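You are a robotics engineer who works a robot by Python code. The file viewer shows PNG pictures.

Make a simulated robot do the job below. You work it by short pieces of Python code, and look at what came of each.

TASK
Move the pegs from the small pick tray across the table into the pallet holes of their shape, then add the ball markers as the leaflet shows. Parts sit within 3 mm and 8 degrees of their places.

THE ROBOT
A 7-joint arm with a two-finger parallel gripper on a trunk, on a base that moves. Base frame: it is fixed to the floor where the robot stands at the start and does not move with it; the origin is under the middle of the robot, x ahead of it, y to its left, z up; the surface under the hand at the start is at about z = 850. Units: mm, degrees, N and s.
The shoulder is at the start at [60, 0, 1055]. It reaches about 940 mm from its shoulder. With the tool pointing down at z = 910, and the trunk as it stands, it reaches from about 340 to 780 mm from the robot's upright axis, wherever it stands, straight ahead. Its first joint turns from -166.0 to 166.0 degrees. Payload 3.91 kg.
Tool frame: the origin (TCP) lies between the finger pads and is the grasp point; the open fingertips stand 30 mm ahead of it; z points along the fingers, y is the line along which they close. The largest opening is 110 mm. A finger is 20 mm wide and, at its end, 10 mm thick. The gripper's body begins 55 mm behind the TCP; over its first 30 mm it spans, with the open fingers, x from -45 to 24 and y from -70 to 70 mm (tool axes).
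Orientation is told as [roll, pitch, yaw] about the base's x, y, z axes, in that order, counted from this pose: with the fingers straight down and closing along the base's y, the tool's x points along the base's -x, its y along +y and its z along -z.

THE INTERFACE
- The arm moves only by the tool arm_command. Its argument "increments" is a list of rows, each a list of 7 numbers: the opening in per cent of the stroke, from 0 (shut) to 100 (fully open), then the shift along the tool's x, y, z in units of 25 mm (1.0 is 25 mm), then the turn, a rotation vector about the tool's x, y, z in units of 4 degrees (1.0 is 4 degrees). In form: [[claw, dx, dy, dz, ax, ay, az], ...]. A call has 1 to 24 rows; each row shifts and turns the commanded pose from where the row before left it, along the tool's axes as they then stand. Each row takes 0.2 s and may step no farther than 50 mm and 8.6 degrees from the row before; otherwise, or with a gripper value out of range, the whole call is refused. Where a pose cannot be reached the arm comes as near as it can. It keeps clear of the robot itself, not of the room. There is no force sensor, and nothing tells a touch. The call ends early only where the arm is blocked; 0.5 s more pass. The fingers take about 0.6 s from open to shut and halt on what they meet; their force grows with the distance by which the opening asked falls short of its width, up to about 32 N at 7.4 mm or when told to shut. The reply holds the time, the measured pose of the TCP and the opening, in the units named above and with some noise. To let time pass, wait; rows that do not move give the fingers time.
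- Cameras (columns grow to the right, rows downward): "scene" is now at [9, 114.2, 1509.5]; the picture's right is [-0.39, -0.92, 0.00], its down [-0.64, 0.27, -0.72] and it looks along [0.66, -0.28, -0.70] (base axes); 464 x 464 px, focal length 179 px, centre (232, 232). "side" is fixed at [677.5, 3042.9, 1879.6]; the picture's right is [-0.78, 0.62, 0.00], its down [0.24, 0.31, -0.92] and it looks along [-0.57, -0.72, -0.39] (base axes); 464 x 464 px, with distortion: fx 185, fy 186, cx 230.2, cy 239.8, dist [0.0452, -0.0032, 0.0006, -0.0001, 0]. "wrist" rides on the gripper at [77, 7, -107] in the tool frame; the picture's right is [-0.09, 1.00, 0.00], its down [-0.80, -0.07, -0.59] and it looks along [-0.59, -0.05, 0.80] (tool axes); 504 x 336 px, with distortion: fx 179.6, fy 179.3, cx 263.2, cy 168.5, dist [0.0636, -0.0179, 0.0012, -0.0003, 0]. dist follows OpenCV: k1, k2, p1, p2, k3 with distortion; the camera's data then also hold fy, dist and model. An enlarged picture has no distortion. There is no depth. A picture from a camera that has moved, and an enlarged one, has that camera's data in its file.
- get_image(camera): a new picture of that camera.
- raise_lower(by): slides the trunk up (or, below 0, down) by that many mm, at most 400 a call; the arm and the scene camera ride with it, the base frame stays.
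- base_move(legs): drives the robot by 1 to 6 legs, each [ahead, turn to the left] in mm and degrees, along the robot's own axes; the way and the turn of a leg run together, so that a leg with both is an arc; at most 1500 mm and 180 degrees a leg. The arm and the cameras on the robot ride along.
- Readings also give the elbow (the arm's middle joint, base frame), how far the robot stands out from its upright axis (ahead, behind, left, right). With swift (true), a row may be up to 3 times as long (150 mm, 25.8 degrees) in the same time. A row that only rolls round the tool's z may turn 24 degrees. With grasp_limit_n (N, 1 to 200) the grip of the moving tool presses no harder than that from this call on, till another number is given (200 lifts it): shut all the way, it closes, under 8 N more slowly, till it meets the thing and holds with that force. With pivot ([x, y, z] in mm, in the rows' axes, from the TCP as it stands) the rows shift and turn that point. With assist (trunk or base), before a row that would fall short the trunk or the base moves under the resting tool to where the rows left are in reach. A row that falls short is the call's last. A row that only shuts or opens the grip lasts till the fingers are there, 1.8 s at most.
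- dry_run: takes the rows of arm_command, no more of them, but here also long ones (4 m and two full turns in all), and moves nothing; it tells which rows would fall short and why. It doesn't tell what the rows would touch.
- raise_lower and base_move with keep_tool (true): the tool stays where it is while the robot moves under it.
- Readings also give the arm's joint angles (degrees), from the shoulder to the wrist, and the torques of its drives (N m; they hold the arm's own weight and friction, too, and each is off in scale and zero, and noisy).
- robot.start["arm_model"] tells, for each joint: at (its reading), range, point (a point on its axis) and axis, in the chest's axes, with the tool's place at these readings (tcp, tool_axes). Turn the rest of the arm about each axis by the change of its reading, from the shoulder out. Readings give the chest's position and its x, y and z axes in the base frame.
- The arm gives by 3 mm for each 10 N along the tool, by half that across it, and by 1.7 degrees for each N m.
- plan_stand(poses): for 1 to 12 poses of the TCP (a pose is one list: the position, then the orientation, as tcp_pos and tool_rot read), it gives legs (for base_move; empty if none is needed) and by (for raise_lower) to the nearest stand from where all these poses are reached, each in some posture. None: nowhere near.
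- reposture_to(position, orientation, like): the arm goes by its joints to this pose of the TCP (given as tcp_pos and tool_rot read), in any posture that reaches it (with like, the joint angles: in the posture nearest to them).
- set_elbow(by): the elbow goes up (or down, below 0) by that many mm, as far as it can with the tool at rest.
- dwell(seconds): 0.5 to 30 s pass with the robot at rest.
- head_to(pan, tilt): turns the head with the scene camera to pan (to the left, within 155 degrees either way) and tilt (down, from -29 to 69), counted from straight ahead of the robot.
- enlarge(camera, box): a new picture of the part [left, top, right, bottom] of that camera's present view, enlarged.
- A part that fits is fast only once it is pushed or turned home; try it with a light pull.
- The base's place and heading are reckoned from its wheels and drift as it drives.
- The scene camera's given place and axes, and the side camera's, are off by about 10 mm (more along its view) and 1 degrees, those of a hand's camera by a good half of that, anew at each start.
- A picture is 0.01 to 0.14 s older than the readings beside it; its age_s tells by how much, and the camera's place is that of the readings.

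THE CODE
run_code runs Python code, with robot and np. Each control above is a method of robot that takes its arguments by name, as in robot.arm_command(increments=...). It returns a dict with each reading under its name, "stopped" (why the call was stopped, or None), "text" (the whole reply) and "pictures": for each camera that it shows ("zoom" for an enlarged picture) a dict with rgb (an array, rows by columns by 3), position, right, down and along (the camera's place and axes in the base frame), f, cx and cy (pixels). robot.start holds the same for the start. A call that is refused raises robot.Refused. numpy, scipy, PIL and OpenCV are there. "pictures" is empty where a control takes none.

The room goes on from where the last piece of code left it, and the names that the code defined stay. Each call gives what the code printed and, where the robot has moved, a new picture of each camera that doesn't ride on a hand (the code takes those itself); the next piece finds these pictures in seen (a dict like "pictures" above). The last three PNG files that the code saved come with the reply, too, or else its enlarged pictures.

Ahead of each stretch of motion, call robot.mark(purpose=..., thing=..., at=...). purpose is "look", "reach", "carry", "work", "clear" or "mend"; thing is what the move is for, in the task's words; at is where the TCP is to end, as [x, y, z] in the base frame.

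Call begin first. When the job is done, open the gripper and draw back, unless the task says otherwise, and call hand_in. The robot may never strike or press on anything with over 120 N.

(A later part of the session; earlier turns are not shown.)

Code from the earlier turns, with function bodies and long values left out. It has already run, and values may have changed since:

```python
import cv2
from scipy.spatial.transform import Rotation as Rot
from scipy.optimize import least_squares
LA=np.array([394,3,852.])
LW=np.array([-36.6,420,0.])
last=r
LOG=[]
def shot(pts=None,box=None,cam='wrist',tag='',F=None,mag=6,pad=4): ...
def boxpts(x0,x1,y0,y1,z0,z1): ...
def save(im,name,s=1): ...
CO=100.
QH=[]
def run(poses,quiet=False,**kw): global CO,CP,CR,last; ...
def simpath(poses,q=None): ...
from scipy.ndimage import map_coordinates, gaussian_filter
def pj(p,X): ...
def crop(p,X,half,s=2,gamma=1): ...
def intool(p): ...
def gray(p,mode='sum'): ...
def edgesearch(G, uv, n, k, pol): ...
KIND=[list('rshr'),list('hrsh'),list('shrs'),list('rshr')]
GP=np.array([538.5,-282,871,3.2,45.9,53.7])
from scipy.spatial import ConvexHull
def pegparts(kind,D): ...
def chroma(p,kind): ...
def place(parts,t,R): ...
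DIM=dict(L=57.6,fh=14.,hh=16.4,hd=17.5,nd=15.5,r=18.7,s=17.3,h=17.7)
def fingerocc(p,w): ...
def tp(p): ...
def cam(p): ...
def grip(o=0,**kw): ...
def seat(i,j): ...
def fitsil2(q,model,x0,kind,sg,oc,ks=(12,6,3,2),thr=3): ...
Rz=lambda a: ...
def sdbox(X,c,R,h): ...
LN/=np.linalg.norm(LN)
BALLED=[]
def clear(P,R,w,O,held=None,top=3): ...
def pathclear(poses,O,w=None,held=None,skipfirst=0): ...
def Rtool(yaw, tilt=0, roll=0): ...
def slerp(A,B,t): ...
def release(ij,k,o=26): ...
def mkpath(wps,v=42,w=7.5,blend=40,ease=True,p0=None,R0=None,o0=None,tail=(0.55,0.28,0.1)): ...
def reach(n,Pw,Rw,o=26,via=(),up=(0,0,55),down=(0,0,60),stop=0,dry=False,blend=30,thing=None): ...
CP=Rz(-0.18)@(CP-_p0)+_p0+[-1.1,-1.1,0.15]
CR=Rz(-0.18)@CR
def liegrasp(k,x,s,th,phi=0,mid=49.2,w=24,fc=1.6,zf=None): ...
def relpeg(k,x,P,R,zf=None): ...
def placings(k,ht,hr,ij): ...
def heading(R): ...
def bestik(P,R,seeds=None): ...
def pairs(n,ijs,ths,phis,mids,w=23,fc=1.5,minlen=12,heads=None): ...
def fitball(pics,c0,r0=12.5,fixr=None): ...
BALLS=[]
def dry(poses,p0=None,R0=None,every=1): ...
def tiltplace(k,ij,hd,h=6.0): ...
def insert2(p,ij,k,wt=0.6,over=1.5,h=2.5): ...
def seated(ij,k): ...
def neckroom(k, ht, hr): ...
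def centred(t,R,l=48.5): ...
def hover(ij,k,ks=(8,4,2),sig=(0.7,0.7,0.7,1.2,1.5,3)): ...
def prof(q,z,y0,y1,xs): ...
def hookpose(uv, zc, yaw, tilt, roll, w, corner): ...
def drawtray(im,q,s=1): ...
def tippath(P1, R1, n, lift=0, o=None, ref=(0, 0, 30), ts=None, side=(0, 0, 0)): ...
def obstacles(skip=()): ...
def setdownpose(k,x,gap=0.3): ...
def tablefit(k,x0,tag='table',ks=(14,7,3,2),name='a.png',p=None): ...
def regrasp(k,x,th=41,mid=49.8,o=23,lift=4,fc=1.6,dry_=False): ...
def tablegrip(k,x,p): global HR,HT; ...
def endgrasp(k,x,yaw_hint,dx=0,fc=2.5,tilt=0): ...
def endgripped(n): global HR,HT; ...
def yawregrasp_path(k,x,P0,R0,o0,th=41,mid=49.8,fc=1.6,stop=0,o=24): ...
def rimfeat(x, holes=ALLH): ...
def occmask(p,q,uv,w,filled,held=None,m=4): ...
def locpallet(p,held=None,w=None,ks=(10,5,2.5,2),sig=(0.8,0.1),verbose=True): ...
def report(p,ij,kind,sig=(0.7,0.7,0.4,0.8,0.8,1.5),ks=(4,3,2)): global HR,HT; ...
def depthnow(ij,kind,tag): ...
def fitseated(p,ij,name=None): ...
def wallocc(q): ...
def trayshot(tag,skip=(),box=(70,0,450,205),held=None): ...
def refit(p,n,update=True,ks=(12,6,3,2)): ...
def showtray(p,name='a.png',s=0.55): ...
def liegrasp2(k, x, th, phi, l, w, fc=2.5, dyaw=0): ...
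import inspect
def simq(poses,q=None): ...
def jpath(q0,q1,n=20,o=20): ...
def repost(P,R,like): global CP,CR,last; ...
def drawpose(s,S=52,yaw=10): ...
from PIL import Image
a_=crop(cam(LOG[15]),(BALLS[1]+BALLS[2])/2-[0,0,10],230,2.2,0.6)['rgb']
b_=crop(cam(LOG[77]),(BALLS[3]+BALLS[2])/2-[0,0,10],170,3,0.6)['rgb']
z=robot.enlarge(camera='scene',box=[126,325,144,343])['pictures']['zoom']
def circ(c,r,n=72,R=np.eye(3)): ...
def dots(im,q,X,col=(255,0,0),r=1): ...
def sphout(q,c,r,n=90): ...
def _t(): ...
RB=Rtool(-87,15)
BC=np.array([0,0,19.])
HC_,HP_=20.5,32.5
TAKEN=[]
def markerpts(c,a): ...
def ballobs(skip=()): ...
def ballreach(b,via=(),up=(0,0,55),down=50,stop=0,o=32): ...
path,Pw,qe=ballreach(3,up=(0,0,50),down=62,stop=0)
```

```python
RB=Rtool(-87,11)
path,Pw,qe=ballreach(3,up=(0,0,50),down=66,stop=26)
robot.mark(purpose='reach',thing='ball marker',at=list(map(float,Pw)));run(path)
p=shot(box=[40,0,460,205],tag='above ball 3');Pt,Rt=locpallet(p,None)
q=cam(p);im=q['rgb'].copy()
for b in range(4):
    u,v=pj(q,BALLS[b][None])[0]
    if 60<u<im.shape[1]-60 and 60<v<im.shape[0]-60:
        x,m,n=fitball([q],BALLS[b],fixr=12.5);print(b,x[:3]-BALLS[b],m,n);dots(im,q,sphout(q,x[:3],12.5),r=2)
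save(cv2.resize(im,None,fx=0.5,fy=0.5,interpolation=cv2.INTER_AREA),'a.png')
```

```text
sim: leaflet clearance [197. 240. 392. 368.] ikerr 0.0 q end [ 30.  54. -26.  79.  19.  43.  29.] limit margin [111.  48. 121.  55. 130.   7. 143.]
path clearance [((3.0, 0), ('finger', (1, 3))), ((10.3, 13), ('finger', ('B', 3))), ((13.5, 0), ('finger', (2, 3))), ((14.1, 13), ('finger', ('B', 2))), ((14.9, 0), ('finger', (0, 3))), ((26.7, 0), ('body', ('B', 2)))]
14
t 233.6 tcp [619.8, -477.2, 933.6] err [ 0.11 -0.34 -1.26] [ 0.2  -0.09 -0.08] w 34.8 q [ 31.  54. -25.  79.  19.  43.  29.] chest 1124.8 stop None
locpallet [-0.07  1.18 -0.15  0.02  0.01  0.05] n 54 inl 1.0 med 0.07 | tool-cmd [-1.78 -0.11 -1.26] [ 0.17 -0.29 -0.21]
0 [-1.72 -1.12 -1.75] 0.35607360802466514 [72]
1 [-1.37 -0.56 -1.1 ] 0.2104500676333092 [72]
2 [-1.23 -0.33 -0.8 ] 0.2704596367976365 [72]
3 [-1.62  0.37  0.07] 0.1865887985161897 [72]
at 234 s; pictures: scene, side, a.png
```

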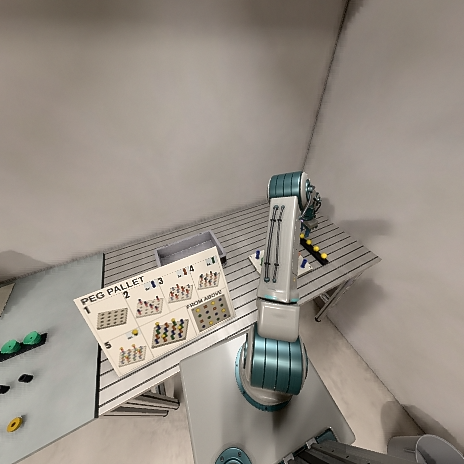

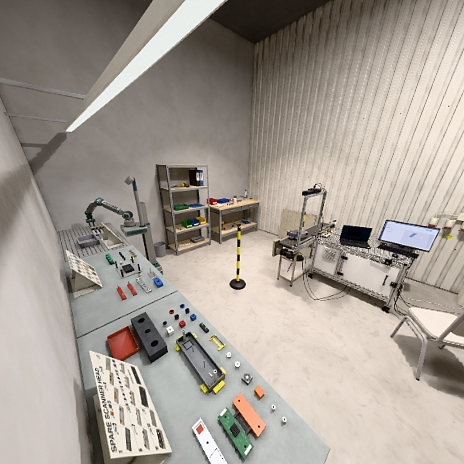

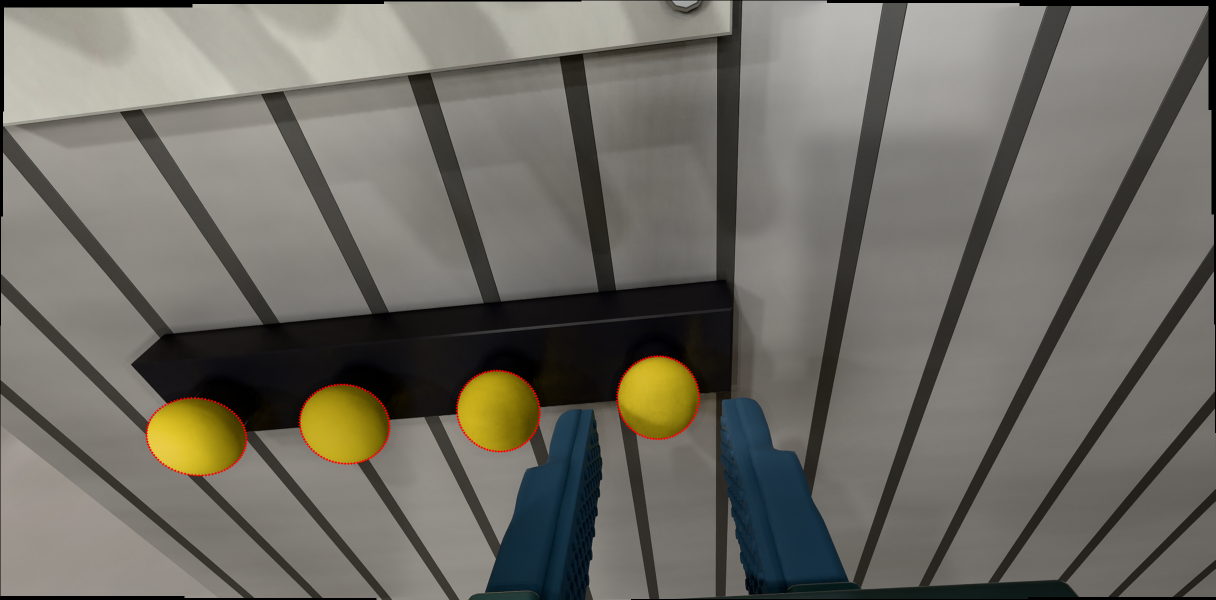

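```python
def ballintool(p,c0=None,occ=True):
    q=intool(p);chroma(p,'y');q=intool(p);x=np.array(BC if c0 is None else c0,float);r=12.5;w=last['gripper_width']
    hs=[ConvexHull(pj(q,X)) for X in [np.array(boxpts(-10.5,10.5,s*(w/2-.3),s*(w/2+t),z0,z1)) for s in(-1,1) for t,z0,z1 in((10.5,0,30.5),(17,-45,9))]]
    for k in (25,10,4,2):
        X=sphout(q,x,r,120);uv=pj(q,X);n=uv-pj(q,x[None]);t=np.roll(uv,-1,0)-np.roll(uv,1,0);nn=np.c_[t[:,1],-t[:,0]];nn/=np.linalg.norm(nn,axis=1)[:,None];nn*=np.sign((nn*n).sum(1))[:,None]
        dd,s=edgesearch(chroma(p,'y'),uv,nn,k,-1);ok=s>4
        for h in hs:ok&=(uv@h.equations[:,:2].T+h.equations[:,2]).max(1)>3
        tg=uv+nn*dd[:,None];f=lambda y:((pj(q,sphout(q,y,r,120))-tg)*nn).sum(1)[ok]
        x=least_squares(f,x,loss='soft_l1',f_scale=0.4).x
    print('ball in tool',x,'n',ok.sum(),'med',np.median(abs(f(x))).round(2));return x
def showmarker(p,c,a,name='a.png',half=260,s=1.7,extra=None,g=0.7):
    q=crop(intool(p),c-a*14,half,s,g);im=q['rgb'].copy();e1=np.cross(a,[0.1,1,0.2]);e1/=np.linalg.norm(e1);R=np.c_[e1,np.cross(a,e1),a]
    dots(im,q,sphout(q,c,12.5,60));dots(im,q,circ(c-a*HC_,8,48,R),(0,255,0));dots(im,q,circ(c-a*HP_,RPIN,36,R),(0,200,255))
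    if extra is not None:dots(im,q,extra,(255,0,255))
    save(im,name)
RPIN=4.75
run(mkpath([(Pw+[0.1,0.4,0.6],RB,None)],v=12))
p=shot(box=[200,70,330,205],tag='at ball 3');c_=ballintool(p)
assert abs(c_[1])<1.6
grip(0)
g=shot(box=[200,70,330,205],tag='grip ball 3');BH=ballintool(g);BA=CR.T@[0,0,1.]
showmarker(g,BH,BA)
```

```text
t 234.9 tcp [621.4, -475.2, 909.2] err [ 1.61  1.26 -0.26] [ 0.2  -0.09 -0.08] w 34.8 q [ 31.  56. -24.  79.  20.  41.  29.] chest 1124.8 stop None
ball in tool [-1.73 -1.08 19.8 ] n 120 med 0.32
t 235.5 tcp [621.5, -475.3, 909.3] err [ 1.71  1.16 -0.16] [ 0.2  -0.09 -0.08] w 22.8 q [ 31.  56. -24.  79.  20.  41.  29.] chest 1124.8 stop None
ball in tool [-1.49 -0.12 19.55] n 73 med 0.19
at 236 s; pictures: scene, side, a.png
```

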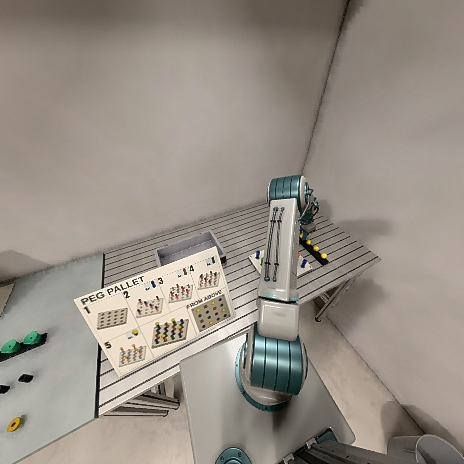

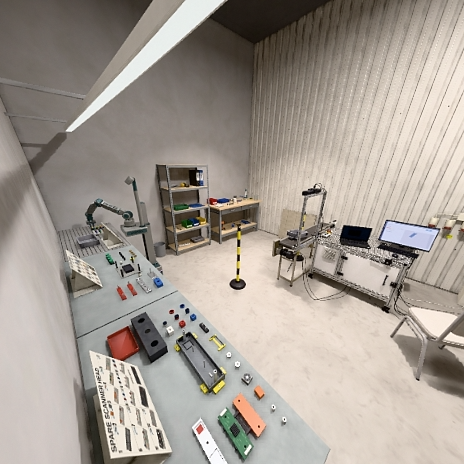

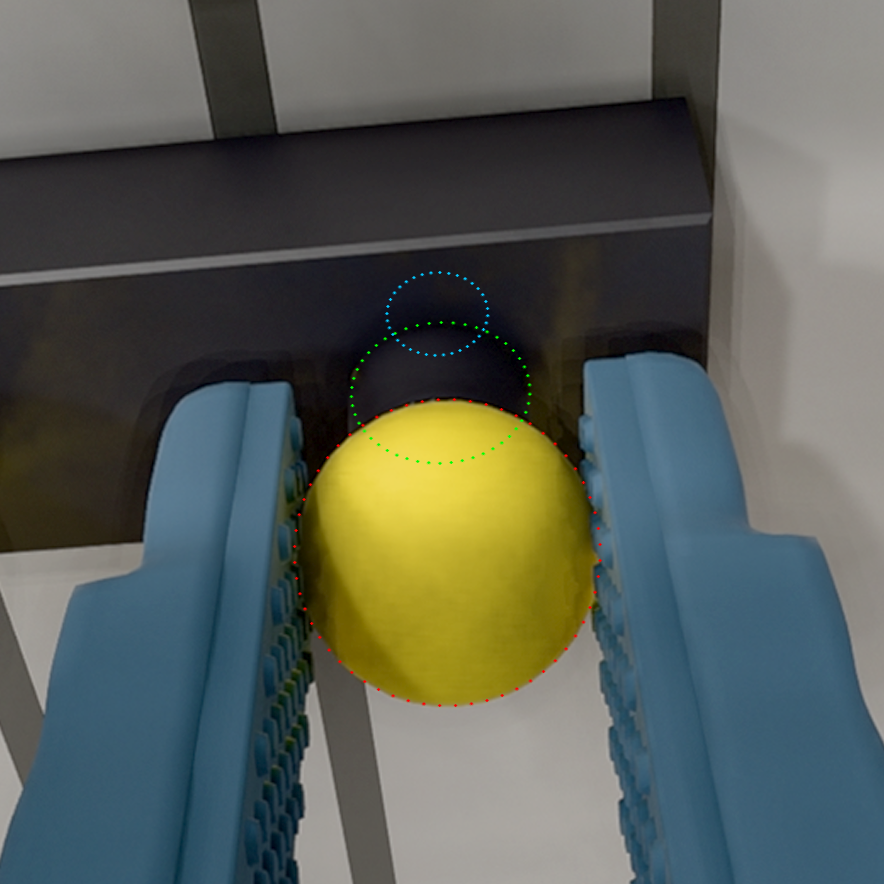

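```python
def ballcarry(b,ij,h=7,zt=972,dry_=False,R=None,via=()):
    R=CR if R is None else R
    top=seat(*ij)[0]+[0,0,57.5];tip=BH-BA*HP_;Ph=top+[0,0,h]-R@tip;z=zt-(CR@BH)[2]
    dv=Ph-CP;dv[2]=0;dv/=np.linalg.norm(dv)
    path=mkpath([(CP+[0,0,42],None,0),([*(CP+dv*35)[:2],z],None,0)]+[([v[0],v[1],z],None,0) for v in via]+[([*(Ph-dv*14)[:2],z+4],R,0),(Ph,R,0)],blend=16,v=36)
    if b not in TAKEN:TAKEN.append(b)
    simpath(path);pathclear(path,{k:v for k,v in ballobs().items() if k not in('rack','table')},w=23,held=markerpts(BH,BA));print(len(path),np.array([a[0]-CP for a in path[:3]]).round(1).tolist())
    if dry_:return path
    robot.mark(purpose='carry',thing='ball marker',at=list(map(float,Ph-[0,0,h+12])));run(path)
path=ballcarry(3,(0,0),h=8,dry_=True);print(np.array([a[0] for a in path]).round(0));dry(path,every=2)
```

```text
sim: leaflet clearance [196. 124. 122.  95.] ikerr 0.0 q end [ -6.  31. -33. 119.  13.  30.  54.] limit margin [133.  63. 113.  28. 145.  70. 118.]
path clearance [((8.0, 12), ('peg', (0, 0))), ((16.4, 0), ('finger', ('B', 2))), ((23.0, 5), ('peg', (0, 3))), ((24.0, 6), ('peg', (0, 2))), ((25.0, 8), ('peg', (0, 1))), ((26.1, 0), ('peg', ('B', 2)))]
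13 [[0.0, 0.0, 16.8], [-0.5, 6.2, 48.1], [-2.3, 27.9, 73.1]]
[[ 620. -476.  926.]
 [ 619. -470.  958.]
 [ 618. -449.  983.]
 [ 615. -419.  991.]
 [ 612. -385.  992.]
 [ 610. -352.  992.]
 [ 607. -318.  993.]
 [ 604. -285.  994.]
 [ 601. -251.  994.]
 [ 599. -218.  995.]
 [ 597. -203.  987.]
 [ 597. -197.  980.]
 [ 597. -195.  977.]]
dry: every row is in reach
at 236 s; pictures: scene, side
```

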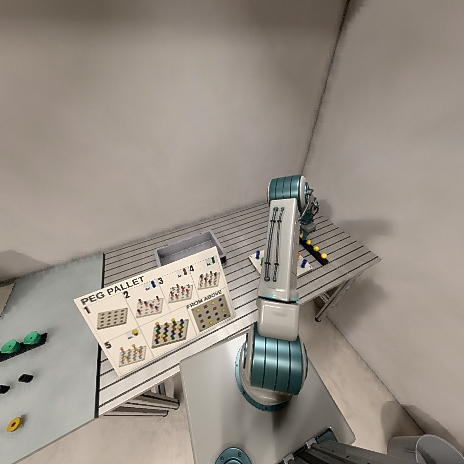

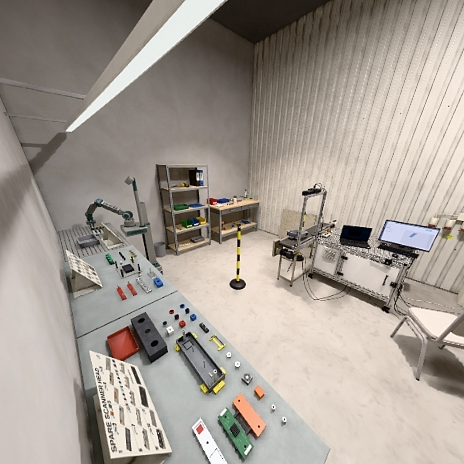

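```python
path=[(CP+[0,0,6],CR,0),(CP+[0,0,22],CR,0)]+path[1:]
robot.mark(purpose='carry',thing='ball marker',at=list(map(float,path[-1][0]-[0,0,20])));run(path)
p=shot(box=[60,0,440,205],tag='ball hover (0,0)');Pt,Rt=locpallet(p,markerpts(BH,BA))
BH=ballintool(p,BH)
top=seat(0,0)[0]+[0,0,57.5];print('tip - top',Pt+Rt@(BH-BA*HP_)-top)
showmarker(p,BH,BA,half=170,s=2.8,extra=(np.vstack([circ(top,8.9,40),circ(top,5.65,30)])-Pt)@Rt)
q=crop(intool(p),BH-BA*34,110,4.2,0.7);save(q['rgb'],'b.png')
```

```text
t 238.6 tcp [597.2, -196.7, 978.5] err [ 0.43 -1.48  1.35] [ 0.1   0.01 -0.  ] w 22.8 q [ -7.  31. -34. 119.  14.  31.  52.] chest 1124.8 stop None
locpallet [ 1.41 -0.79 -0.46  0.04  0.18  0.  ] n 277 inl 0.73 med 0.42 | tool-cmd [ 0.99 -0.67 -0.62] [ 0.23  0.26 -0.16]
ball in tool [-1.88 -0.05 20.08] n 74 med 0.54
tip - top [ 0.83 -0.94  6.92]
at 239 s; pictures: scene, side, a.png, b.png
```

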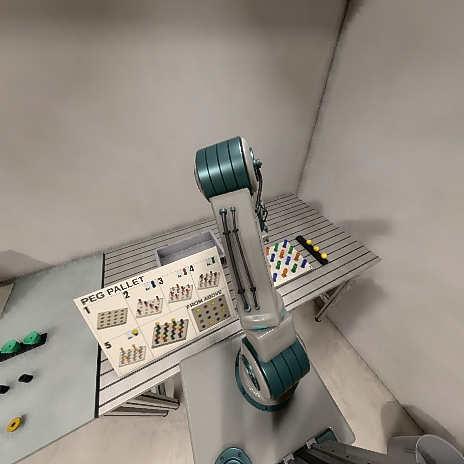

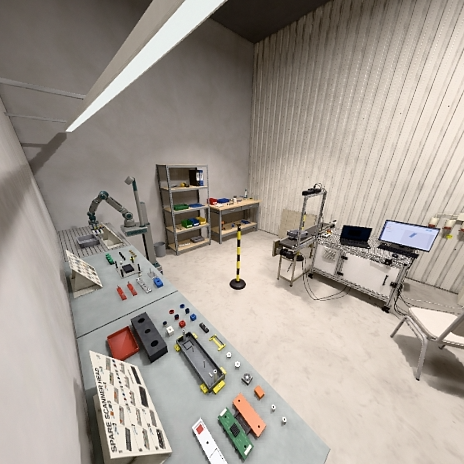

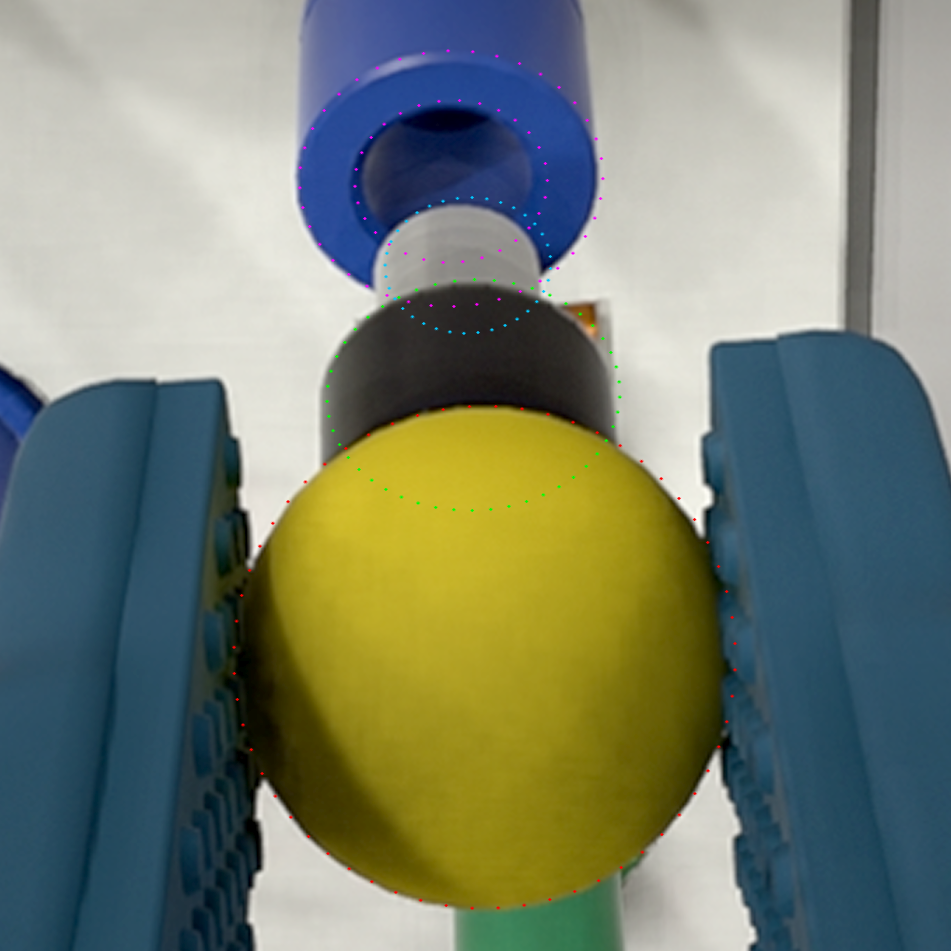

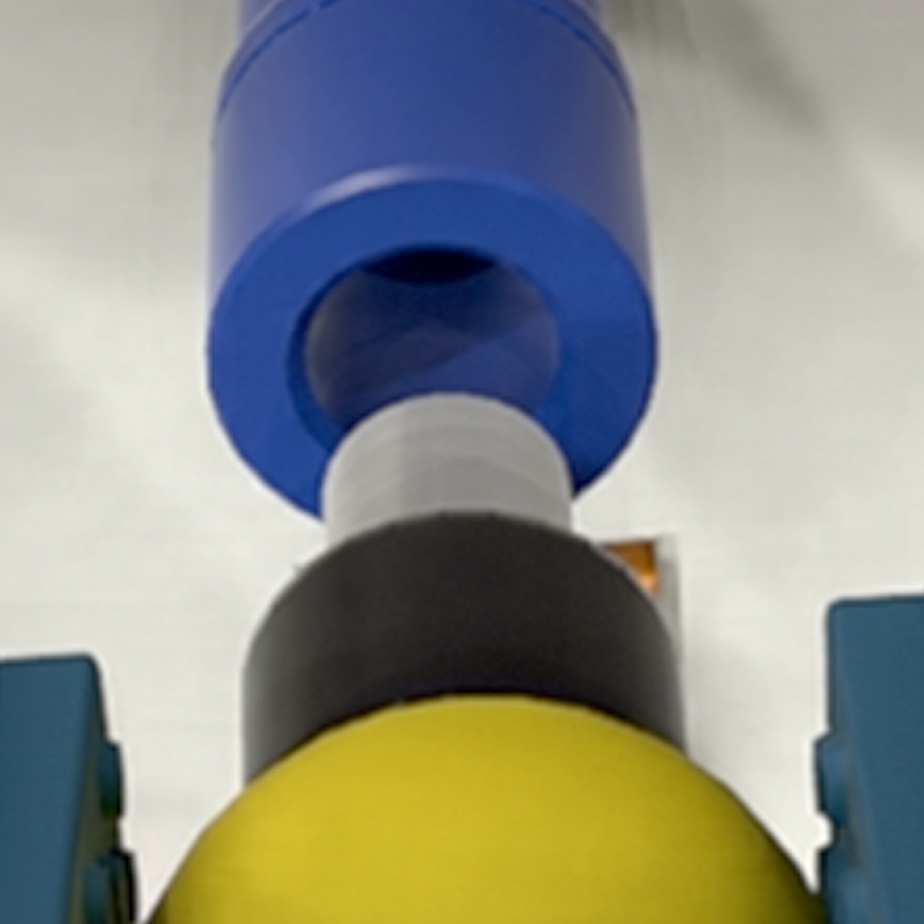

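```python
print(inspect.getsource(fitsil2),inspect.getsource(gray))
HP_=31.8
def axR(a):
    e1=np.array([1.,0,0]);e1=e1-a*(a@e1);e1/=np.linalg.norm(e1);return np.c_[e1,np.cross(a,e1),a]
def fitmarker(p,c,a0,pin=True,sig=(1.0,3.0)):
    q=intool(p);G=gaussian_filter(np.log(p['rgb'].astype(np.float32).sum(2)+30),0.7)*100;GY=chroma(p,'r');R0=axR(a0)
    def feats(x):
        R=R0@Rot.from_rotvec(np.radians([-x[1],x[0],0])).as_matrix();a=R[:,2];v=q['position']-c;v=v-a*(v@a);v/=np.linalg.norm(v);s=np.cross(a,v);X=[];N=[];T=[]
        for r,h,h0,on in((8,HC_,15.5,True),(RPIN,HP_,28.5,pin)):
            if not on:continue
            for t in np.radians(np.linspace(-75,75,25)):
                n=v*np.cos(t)+s*np.sin(t);X.append(c-a*h+n*r);T.append(np.cross(a,n));N.append(n-a*0.0)
            for sg in(-1,1):
                for hh in np.linspace(h0,h-0.5,8):
                    n=s*sg+v*r/95;X.append(c-a*hh+n*r);T.append(a);N.append(n)
        return np.array(X),np.array(N),np.array(T),a
    x=np.zeros(2)
    for k in (9,4,2):
        X,N,T,a=feats(x);uv=pj(q,X);t=pj(q,X+0.1*T)-uv;n=np.c_[t[:,1],-t[:,0]];n/=np.linalg.norm(n,axis=1)[:,None];n*=np.sign(((pj(q,X+0.1*N)-uv)*n).sum(1))[:,None]
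        d,s=edgesearch(G,uv,n,k,0);ok=s>4;tg=uv+n*d[:,None];rr=lambda y:((pj(q,feats(y)[0])-tg)*n).sum(1)[ok]
        x=least_squares(lambda y:np.r_[np.sign(rr(y))*np.sqrt(np.log1p((rr(y)/max(0.6,k/4))**2)),y/np.array(sig)],x).x
    print('marker tilt',x,'n',ok.sum(),'med',np.median(abs(rr(x))).round(2));return feats(x)[3]
def fittop(p,ij,held=None):
    k=KIND[ij[0]][ij[1]];t,R=seat(*ij);PP=pegparts(k,DIM);chroma(p,k);p['tool']=Pt,Rt=tp(p)
    def pose(x):
        a=np.array([x[0]-x[2],x[1]-x[3],57.5]);a/=np.linalg.norm(a);Rr=Rot.from_rotvec(np.cross([0,0,1],a)).as_matrix()@Rz(x[5])@R;return t+[x[2],x[3],x[4]],Rr
    def model(x):
        parts=place(PP,*pose(x))
        for X in parts:X[:,2]=np.maximum(X[:,2],GP[2]+1.0)
        return parts
    oc=fingerocc(p,last['gripper_width'])
    if held is not None:
        c,a=held;A=axR(a);oc+=[X@Rt.T+Pt for X in(np.vstack([circ(c-a*h,RPIN+0.3,16,A) for h in(HC_,HP_+0.4)]),np.vstack([circ(c-a*h,8.3,16,A) for h in(8,HC_+0.3)]),markerpts(c,a)[:128])]
    x,g,m=fitsil2(cam(p),model,np.zeros(6),k,np.array([1.5,1.5,0.7,0.7,0.3,2]),oc,(8,4,2))
    tt,Rr=pose(x);print('peg top offset',x,g,m);return tt+Rr[:,2]*57.5,Rr[:,2]
def ballreport(p,ij,pin=True,loc=True,fit=True):
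    global BH,BA
    Pt,Rt=locpallet(p,markerpts(BH,BA)) if loc else tp(p)
    if fit:BH=0.5*BH+0.5*ballintool(p,BH);BA=fitmarker(p,BH,BA,pin)
    top,ax_=fittop(p,ij,(BH,BA));e=Pt+Rt@(BH-BA*HP_)-top;print('tip - top',e,'marker lean',np.degrees((Rt@BA)[:2]),'peg lean',np.degrees(ax_[:2]))
    showmarker(p,BH,BA,half=170,s=2.8,extra=(np.vstack([circ(top,8.9,40),circ(top,5.65,30)])-Pt)@Rt);return e
BH=np.array([-1.5,-0.1,19.6])
e=ballreport(p,(0,0),loc=False)
```

```text
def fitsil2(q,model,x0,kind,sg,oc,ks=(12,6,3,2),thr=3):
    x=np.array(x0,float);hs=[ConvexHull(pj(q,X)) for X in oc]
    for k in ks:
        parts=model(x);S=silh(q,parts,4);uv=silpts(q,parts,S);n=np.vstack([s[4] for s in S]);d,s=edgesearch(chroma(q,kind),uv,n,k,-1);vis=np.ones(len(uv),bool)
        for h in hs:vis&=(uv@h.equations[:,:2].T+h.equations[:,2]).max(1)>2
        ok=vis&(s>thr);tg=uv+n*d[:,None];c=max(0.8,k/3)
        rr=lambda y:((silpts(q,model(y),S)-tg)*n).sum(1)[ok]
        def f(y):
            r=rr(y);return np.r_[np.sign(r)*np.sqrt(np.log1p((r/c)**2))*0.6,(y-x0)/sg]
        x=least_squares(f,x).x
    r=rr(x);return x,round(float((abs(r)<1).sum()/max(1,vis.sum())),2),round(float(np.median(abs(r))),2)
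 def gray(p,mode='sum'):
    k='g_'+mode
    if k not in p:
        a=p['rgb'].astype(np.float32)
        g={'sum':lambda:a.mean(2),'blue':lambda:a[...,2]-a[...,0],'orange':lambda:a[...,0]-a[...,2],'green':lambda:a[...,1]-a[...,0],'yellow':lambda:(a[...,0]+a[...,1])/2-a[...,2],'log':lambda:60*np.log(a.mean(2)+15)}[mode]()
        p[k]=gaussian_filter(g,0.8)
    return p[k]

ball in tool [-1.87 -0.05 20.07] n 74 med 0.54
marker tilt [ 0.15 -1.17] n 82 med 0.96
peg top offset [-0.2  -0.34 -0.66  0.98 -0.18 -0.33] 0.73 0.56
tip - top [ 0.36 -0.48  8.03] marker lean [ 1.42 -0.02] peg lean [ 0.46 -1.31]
at 239 s; pictures: a.png
```

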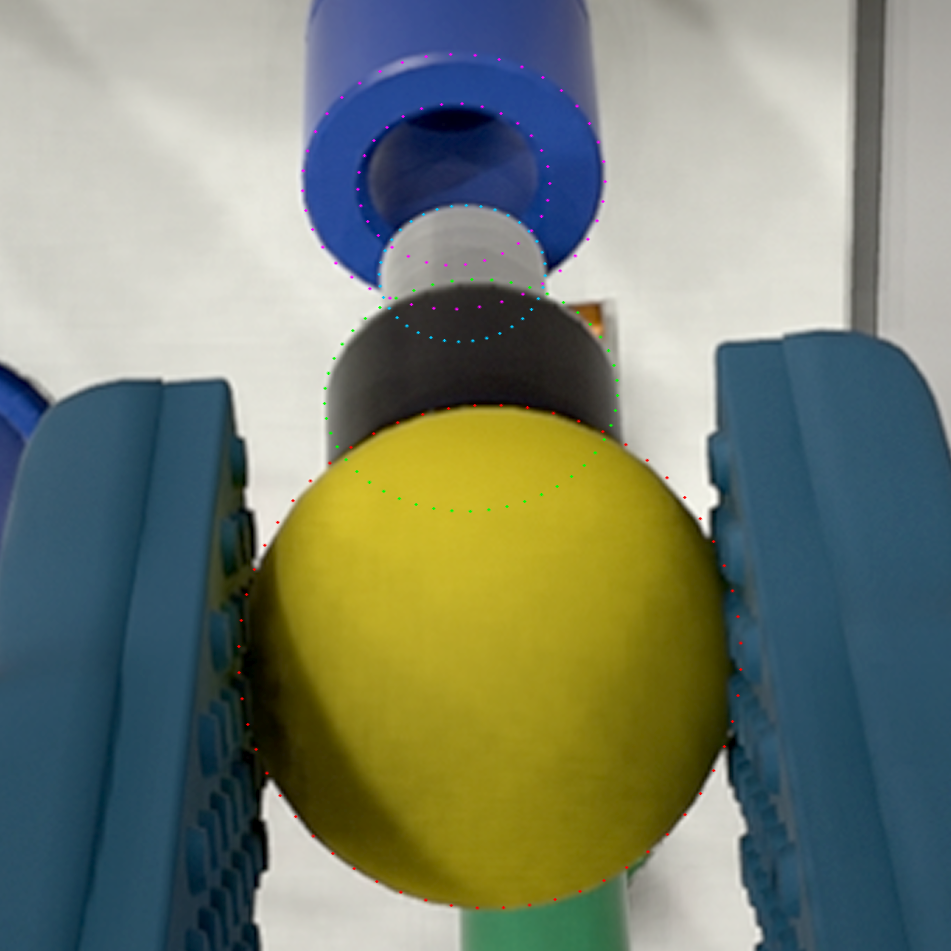

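```python
def ballenter(p,e,hs=(3.5,1,-1.5,-4),wt=0.7,lean=0.7):
    Pt,Rt=tp(p);a=Rt@BA;dR=Rot.from_rotvec(np.cross(a,[0,0,1.])*lean).as_matrix();tip=BH-BA*HP_
    d=Pt-CP                                  # part of this error is chance and will not come back
    T0=CP+CR@tip-e+(1-wt)*d*[1,1,1];R=dR@CR
    run([(T0+[0,0,h]-R@tip,R,0) for h in hs]);return T0
T0=ballenter(p,e,wt=0.8)
p=shot(box=[60,0,440,205],tag='ball enter (0,0)');e=ballreport(p,(0,0),pin=False);print(last['joint torques'])
```

```text
t 239.9 tcp [594.8, -192.9, 966.8] err [-0.92  1.96  1.8 ] [-0.05  0.3  -0.07] w 22.8 q [ -6.  32. -33. 120.  15.  28.  52.] chest 1124.8 stop None
locpallet [-0.83 -0.33 -0.81  0.11  0.22 -0.01] n 266 inl 0.75 med 0.45 | tool-cmd [-0.03  0.36 -0.12] [-0.11  0.38 -0.16]
ball in tool [-1.9  -0.08 20.11] n 73 med 0.48
marker tilt [ 1.98 -0.  ] n 41 med 0.52
peg top offset [-0.72 -0.34 -0.61  1.06 -0.06 -0.09] 0.73 0.41
tip - top [-0.35 -0.64 -3.81] marker lean [0.45 2.3 ] peg lean [-0.11 -1.39]
[0.35, -15.01, -2.12, -5.72, 0.0, -0.11, 0.07]
at 240 s; pictures: scene, side, a.png
```

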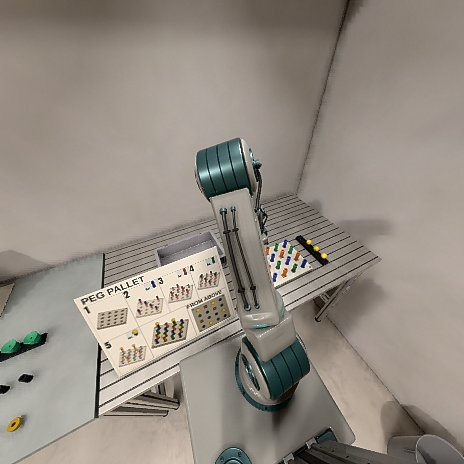

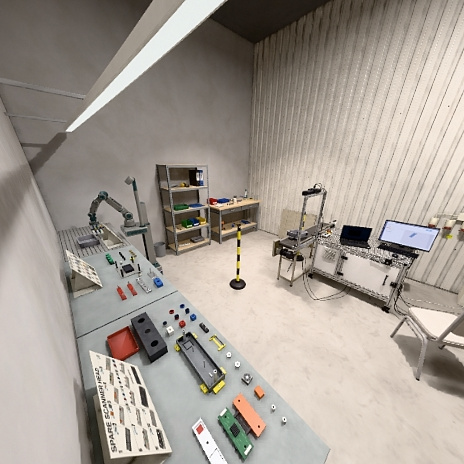

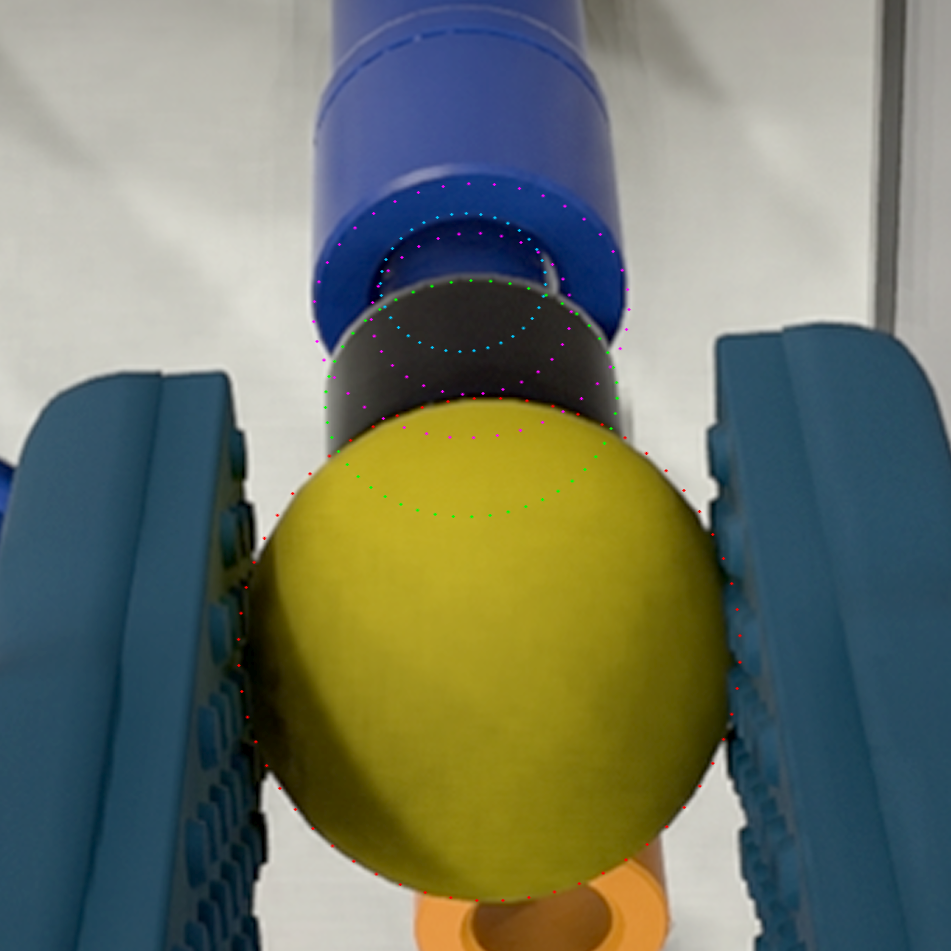

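```python
q=crop(intool(p),BH-BA*28,100,4.6,0.55);save(q['rgb'],'b.png')
print([h['r']['joint torques'] for h in QH[-2:]])
BA=CR.T@[0,0,1.]
```

```text
[[0.02, -14.64, -2.55, -5.84, -0.03, -0.12, 0.05], [0.35, -15.01, -2.12, -5.72, 0.0, -0.11, 0.07]]
at 240 s; pictures: b.png
```

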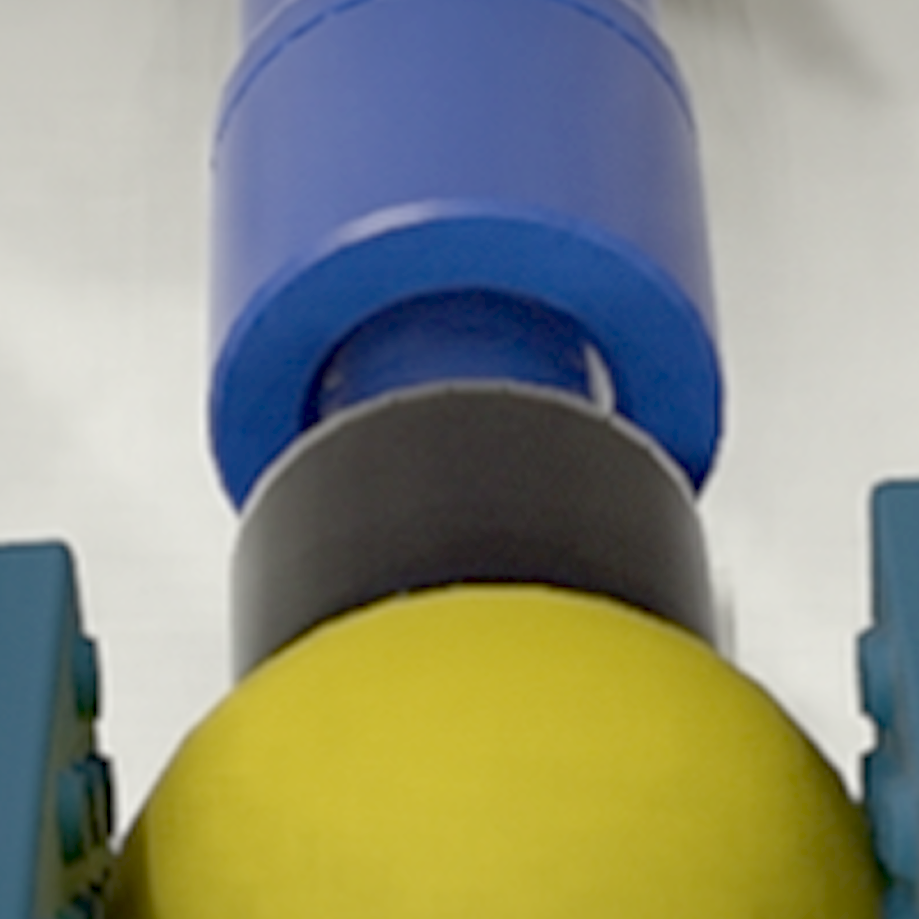

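```python
robot.mark(purpose='work',thing='ball marker',at=list(map(float,CP-[0,0,9.5])))
A0=CP.copy()
run([(A0-[0,0,s],CR,0) for s in (3,7,10.5,13)])
p=shot(box=[60,0,440,205],tag='ball pressed (0,0)');Pt,Rt=locpallet(p,markerpts(BH,BA));ballintool(p,BH);print(last['joint torques'])
q=crop(intool(p),BH-BA*24,130,3.6,0.55);save(q['rgb'],'b.png')
```

```text
t 241.0 tcp [595.7, -195.1, 956.7] err [-0.02 -0.24  4.7 ] [-0.33 -0.1  -0.09] w 22.8 q [ -5.  33. -32. 120.  16.  26.  52.] chest 1124.9 stop None
locpallet [ 0.88 -0.15 -1.47  0.08  0.2  -0.04] n 265 inl 0.77 med 0.5 | tool-cmd [ 0.44 -0.44  4.4 ] [-0.25  0.07 -0.18]
ball in tool [-1.92 -0.08 20.14] n 73 med 0.51
[0.8, -9.84, -0.48, -2.98, 0.2, 0.08, 0.02]
at 241 s; pictures: scene, side, b.png
```

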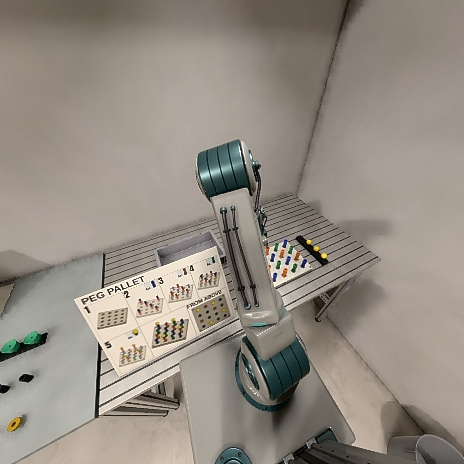

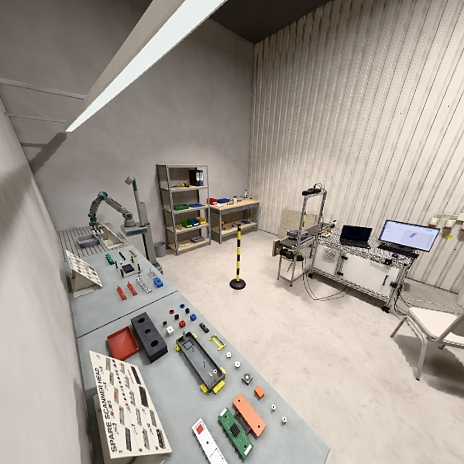

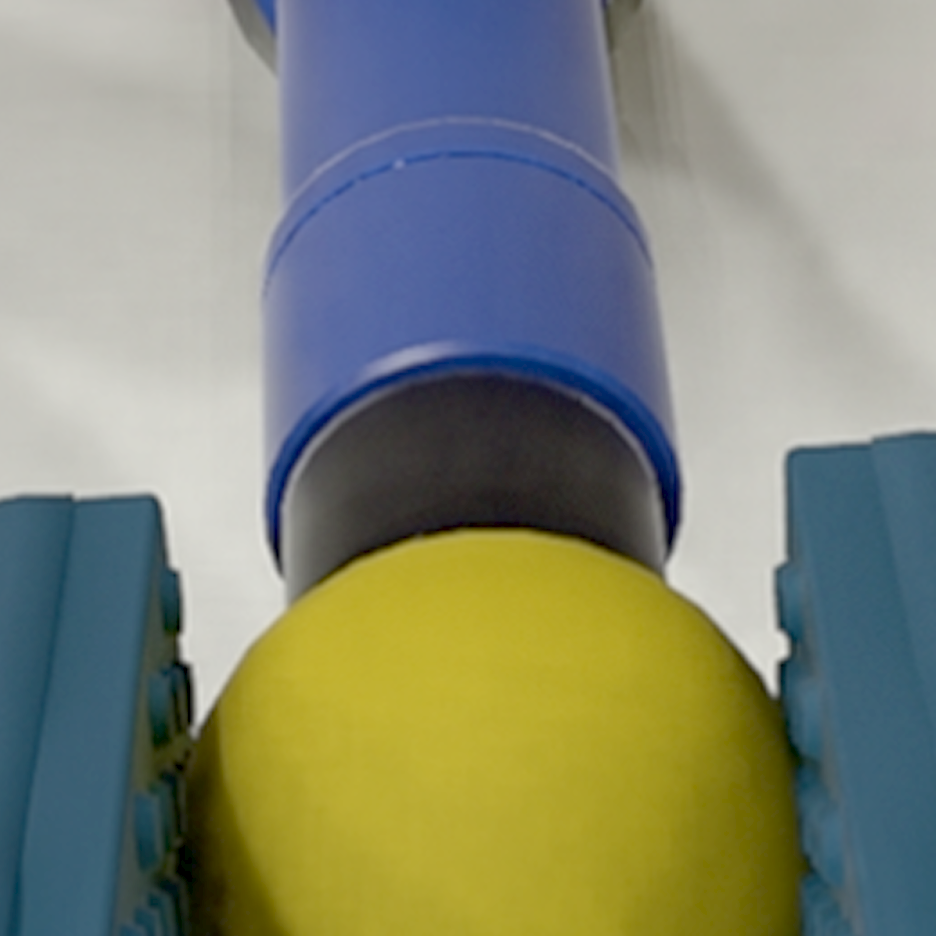

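```python
Zs=956.6
run([(CP-[0,0,3],CR,0),(CP-[0,0,3.4],CR,0)]);print(last['joint torques'])
run([(np.r_[CP[:2],Zs-2],CR,0),(np.r_[CP[:2],Zs+2.2],CR,0)]);print(last['joint torques'])
p=shot(box=[60,0,440,205],tag='ball pulled (0,0)');Pt,Rt=locpallet(p,markerpts(BH,BA));ballintool(p,BH)
q=crop(intool(p),BH-BA*34,170,2.8,0.55);save(q['rgb'],'b.png')
```

```text
t 241.5 tcp [595.4, -195.1, 956.6] err [-0.32 -0.24  8.  ] [-0.42 -0.3   0.05] w 22.8 q [ -5.  33. -32. 120.  16.  26.  51.] chest 1124.8 stop None
[1.27, -6.89, 0.39, -0.67, 0.29, 0.37, -0.01]
t 242.3 tcp [595.1, -193.8, 957.8] err [-0.62  1.06 -1.  ] [-0.14  0.2  -0.15] w 22.8 q [ -6.  33. -32. 120.  16.  27.  52.] chest 1123.8 stop None
[0.01, -15.06, -2.69, -5.78, -0.09, -0.04, 0.08]
locpallet [ 1.03 -1.04 -0.64  0.09  0.24  0.03] n 265 inl 0.76 med 0.51 | tool-cmd [-0.6  -0.31 -0.3 ] [-0.1   0.3  -0.17]
ball in tool [-1.94 -0.07 20.16] n 74 med 0.45
at 242 s; pictures: scene, side, b.png
```

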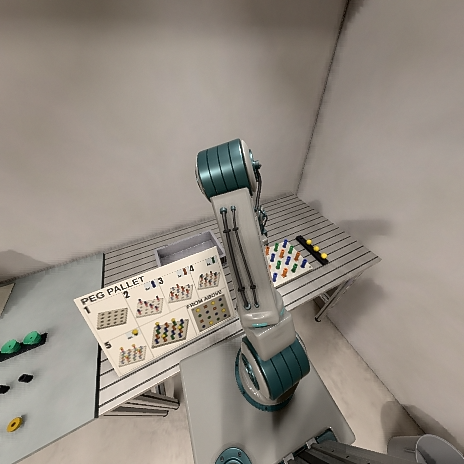

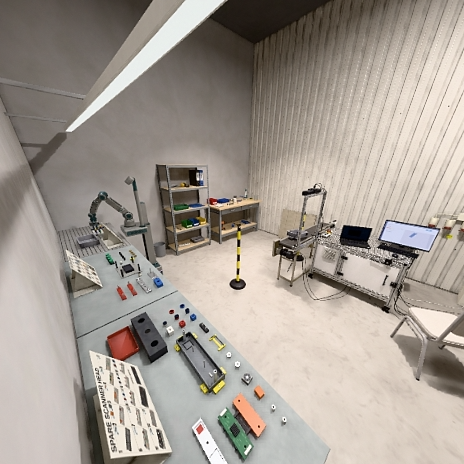

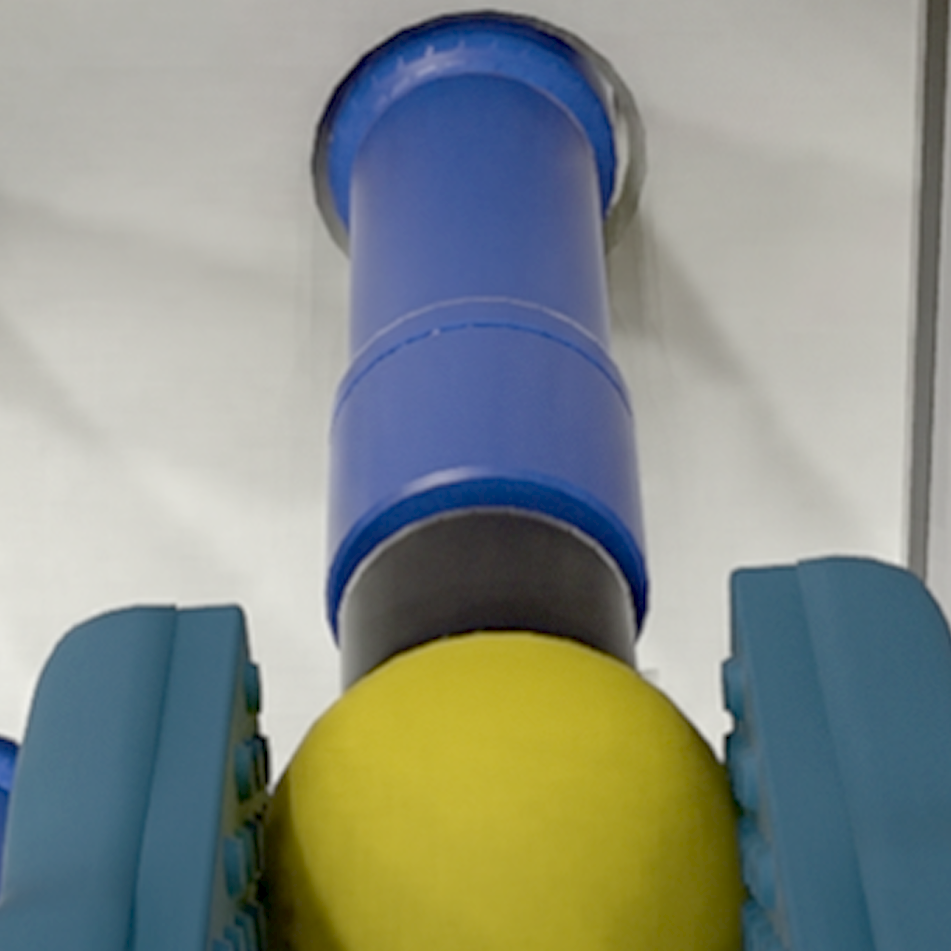

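```python
run([(np.r_[CP[:2],Zs-0.5],CR,0),(np.r_[CP[:2],Zs-2.0],CR,0)])
robot.mark(purpose='clear',thing='ball marker',at=list(map(float,CP)))
grip(32);BALLED.append((0,0))
p=shot(box=[60,0,440,205],tag='ball released (0,0)');Pt,Rt=locpallet(p,None);c_=ballintool(p,BH);print('ball - seat',Pt+Rt@c_-seat(0,0)[0]-[0,0,57.5+HC_])
q=crop(intool(p),BH-BA*28,190,2.4,0.6);save(q['rgb'],'b.png')
path,Pw,qe=ballreach(2,up=(0,0,36),via=[([580,-400,990],0.7)],down=55,stop=0)
```

```text
t 243.2 tcp [596.2, -194.6, 956.9] err [0.48 0.26 2.3 ] [-0.23 -0.   -0.21] w 22.8 q [ -6.  33. -32. 120.  16.  26.  52.] chest 1124.1 stop None
t 243.7 tcp [595.3, -194.2, 953.8] err [-0.42  0.66 -0.8 ] [ 0.17 -0.18 -0.17] w 35.0 q [ -5.  33. -31. 120.  17.  26.  51.] chest 1123.9 stop None
locpallet [ 1.23 -0.19 -0.92  0.05  0.17 -0.04] n 263 inl 0.75 med 0.52 | tool-cmd [-0.48 -0.1  -0.38] [ 0.28 -0.11 -0.19]
ball in tool [-4.34  0.62 18.82] n 120 med 0.6
ball - seat [-0.32 -2.27 -1.68]
sim: leaflet clearance [208. 121. 120.  94.] ikerr 0.0 q end [ 34.  52. -24.  87.  21.  36.  23.] limit margin [130.  66. 112.  27. 143.  75. 120.]
path clearance [((2.7, 1), ('finger', ('ball', (0, 0)))), ((5.1, 10), ('finger', ('B', 2))), ((7.7, 11), ('finger', 'rack')), ((7.9, 11), ('finger', ('B', 1))), ((18.8, 0), ('finger', (1, 0))), ((18.9, 0), ('finger', (0, 0)))]
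12
at 244 s; pictures: scene, side, b.png
```

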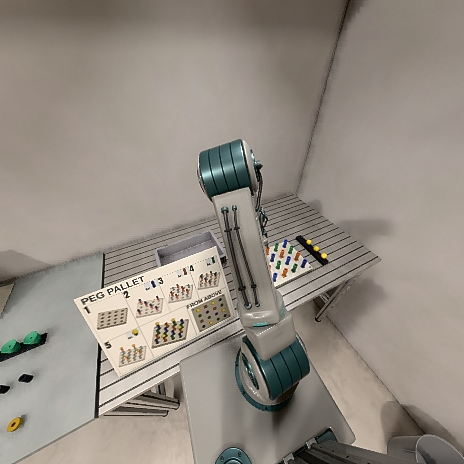

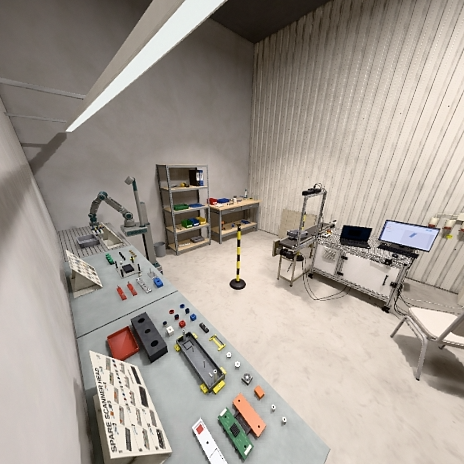

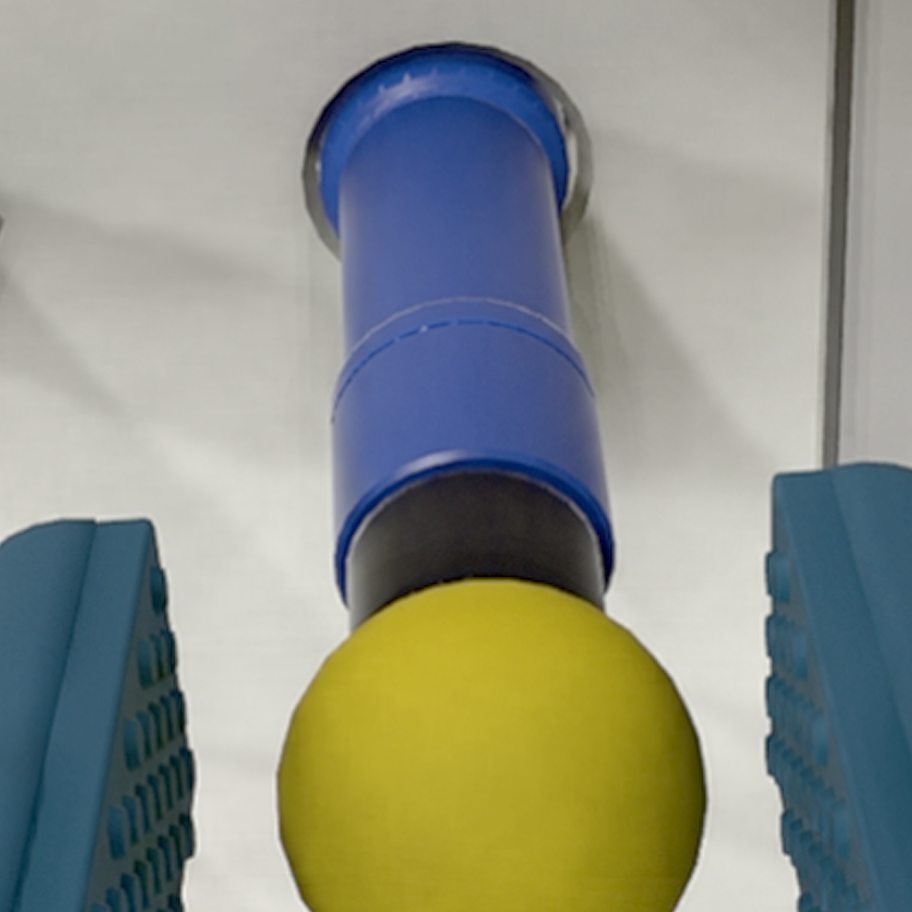

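```python
def _t():
    for L_,w,c in ((LOG[-3],22.8,[-1.92,-0.08,20.14]),(LOG[-2],22.8,[-1.94,-0.07,20.16]),(LOG[-1],35,[-4.34,0.62,18.82])):
        w0=last['gripper_width'];last['gripper_width']=w
        c=np.array(c);top,a=fittop(L_,(0,0),(c,BA));last['gripper_width']=w0
        Pt,Rt=tp(L_);o=cam(L_)['position'];d=Pt+Rt@c-o;D=np.linalg.norm(d);d/=D
        s=np.linalg.lstsq(np.c_[d,-a],top-o,rcond=None)[0];print(L_['tag'],'r_eff',12.5*s[0]/D,'height over top',s[1],'ball in tool',Rt.T@(o+d*s[0]-Pt))
_t()
```

```text
peg top offset [-0.11 -0.97 -0.62  1.03 -0.05 -0.29] 0.74 0.33
ball pressed (0,0) r_eff 12.609712078866764 height over top 18.43554029035132 ball in tool [-2.64 -0.11 21.26]
peg top offset [-1.27 -1.03 -0.62  1.01  0.04 -0.31] 0.77 0.36
ball pulled (0,0) r_eff 12.642029953760986 height over top 20.127602700568406 ball in tool [-2.87 -0.11 21.61]
peg top offset [-0.23 -1.39 -0.68  1.01  0.   -0.33] 0.74 0.41
ball released (0,0) r_eff 12.490671157155973 height over top 18.959862195241744 ball in tool [-4.28  0.62 18.73]
at 244 s; pictures: none, as the robot has not moved
```

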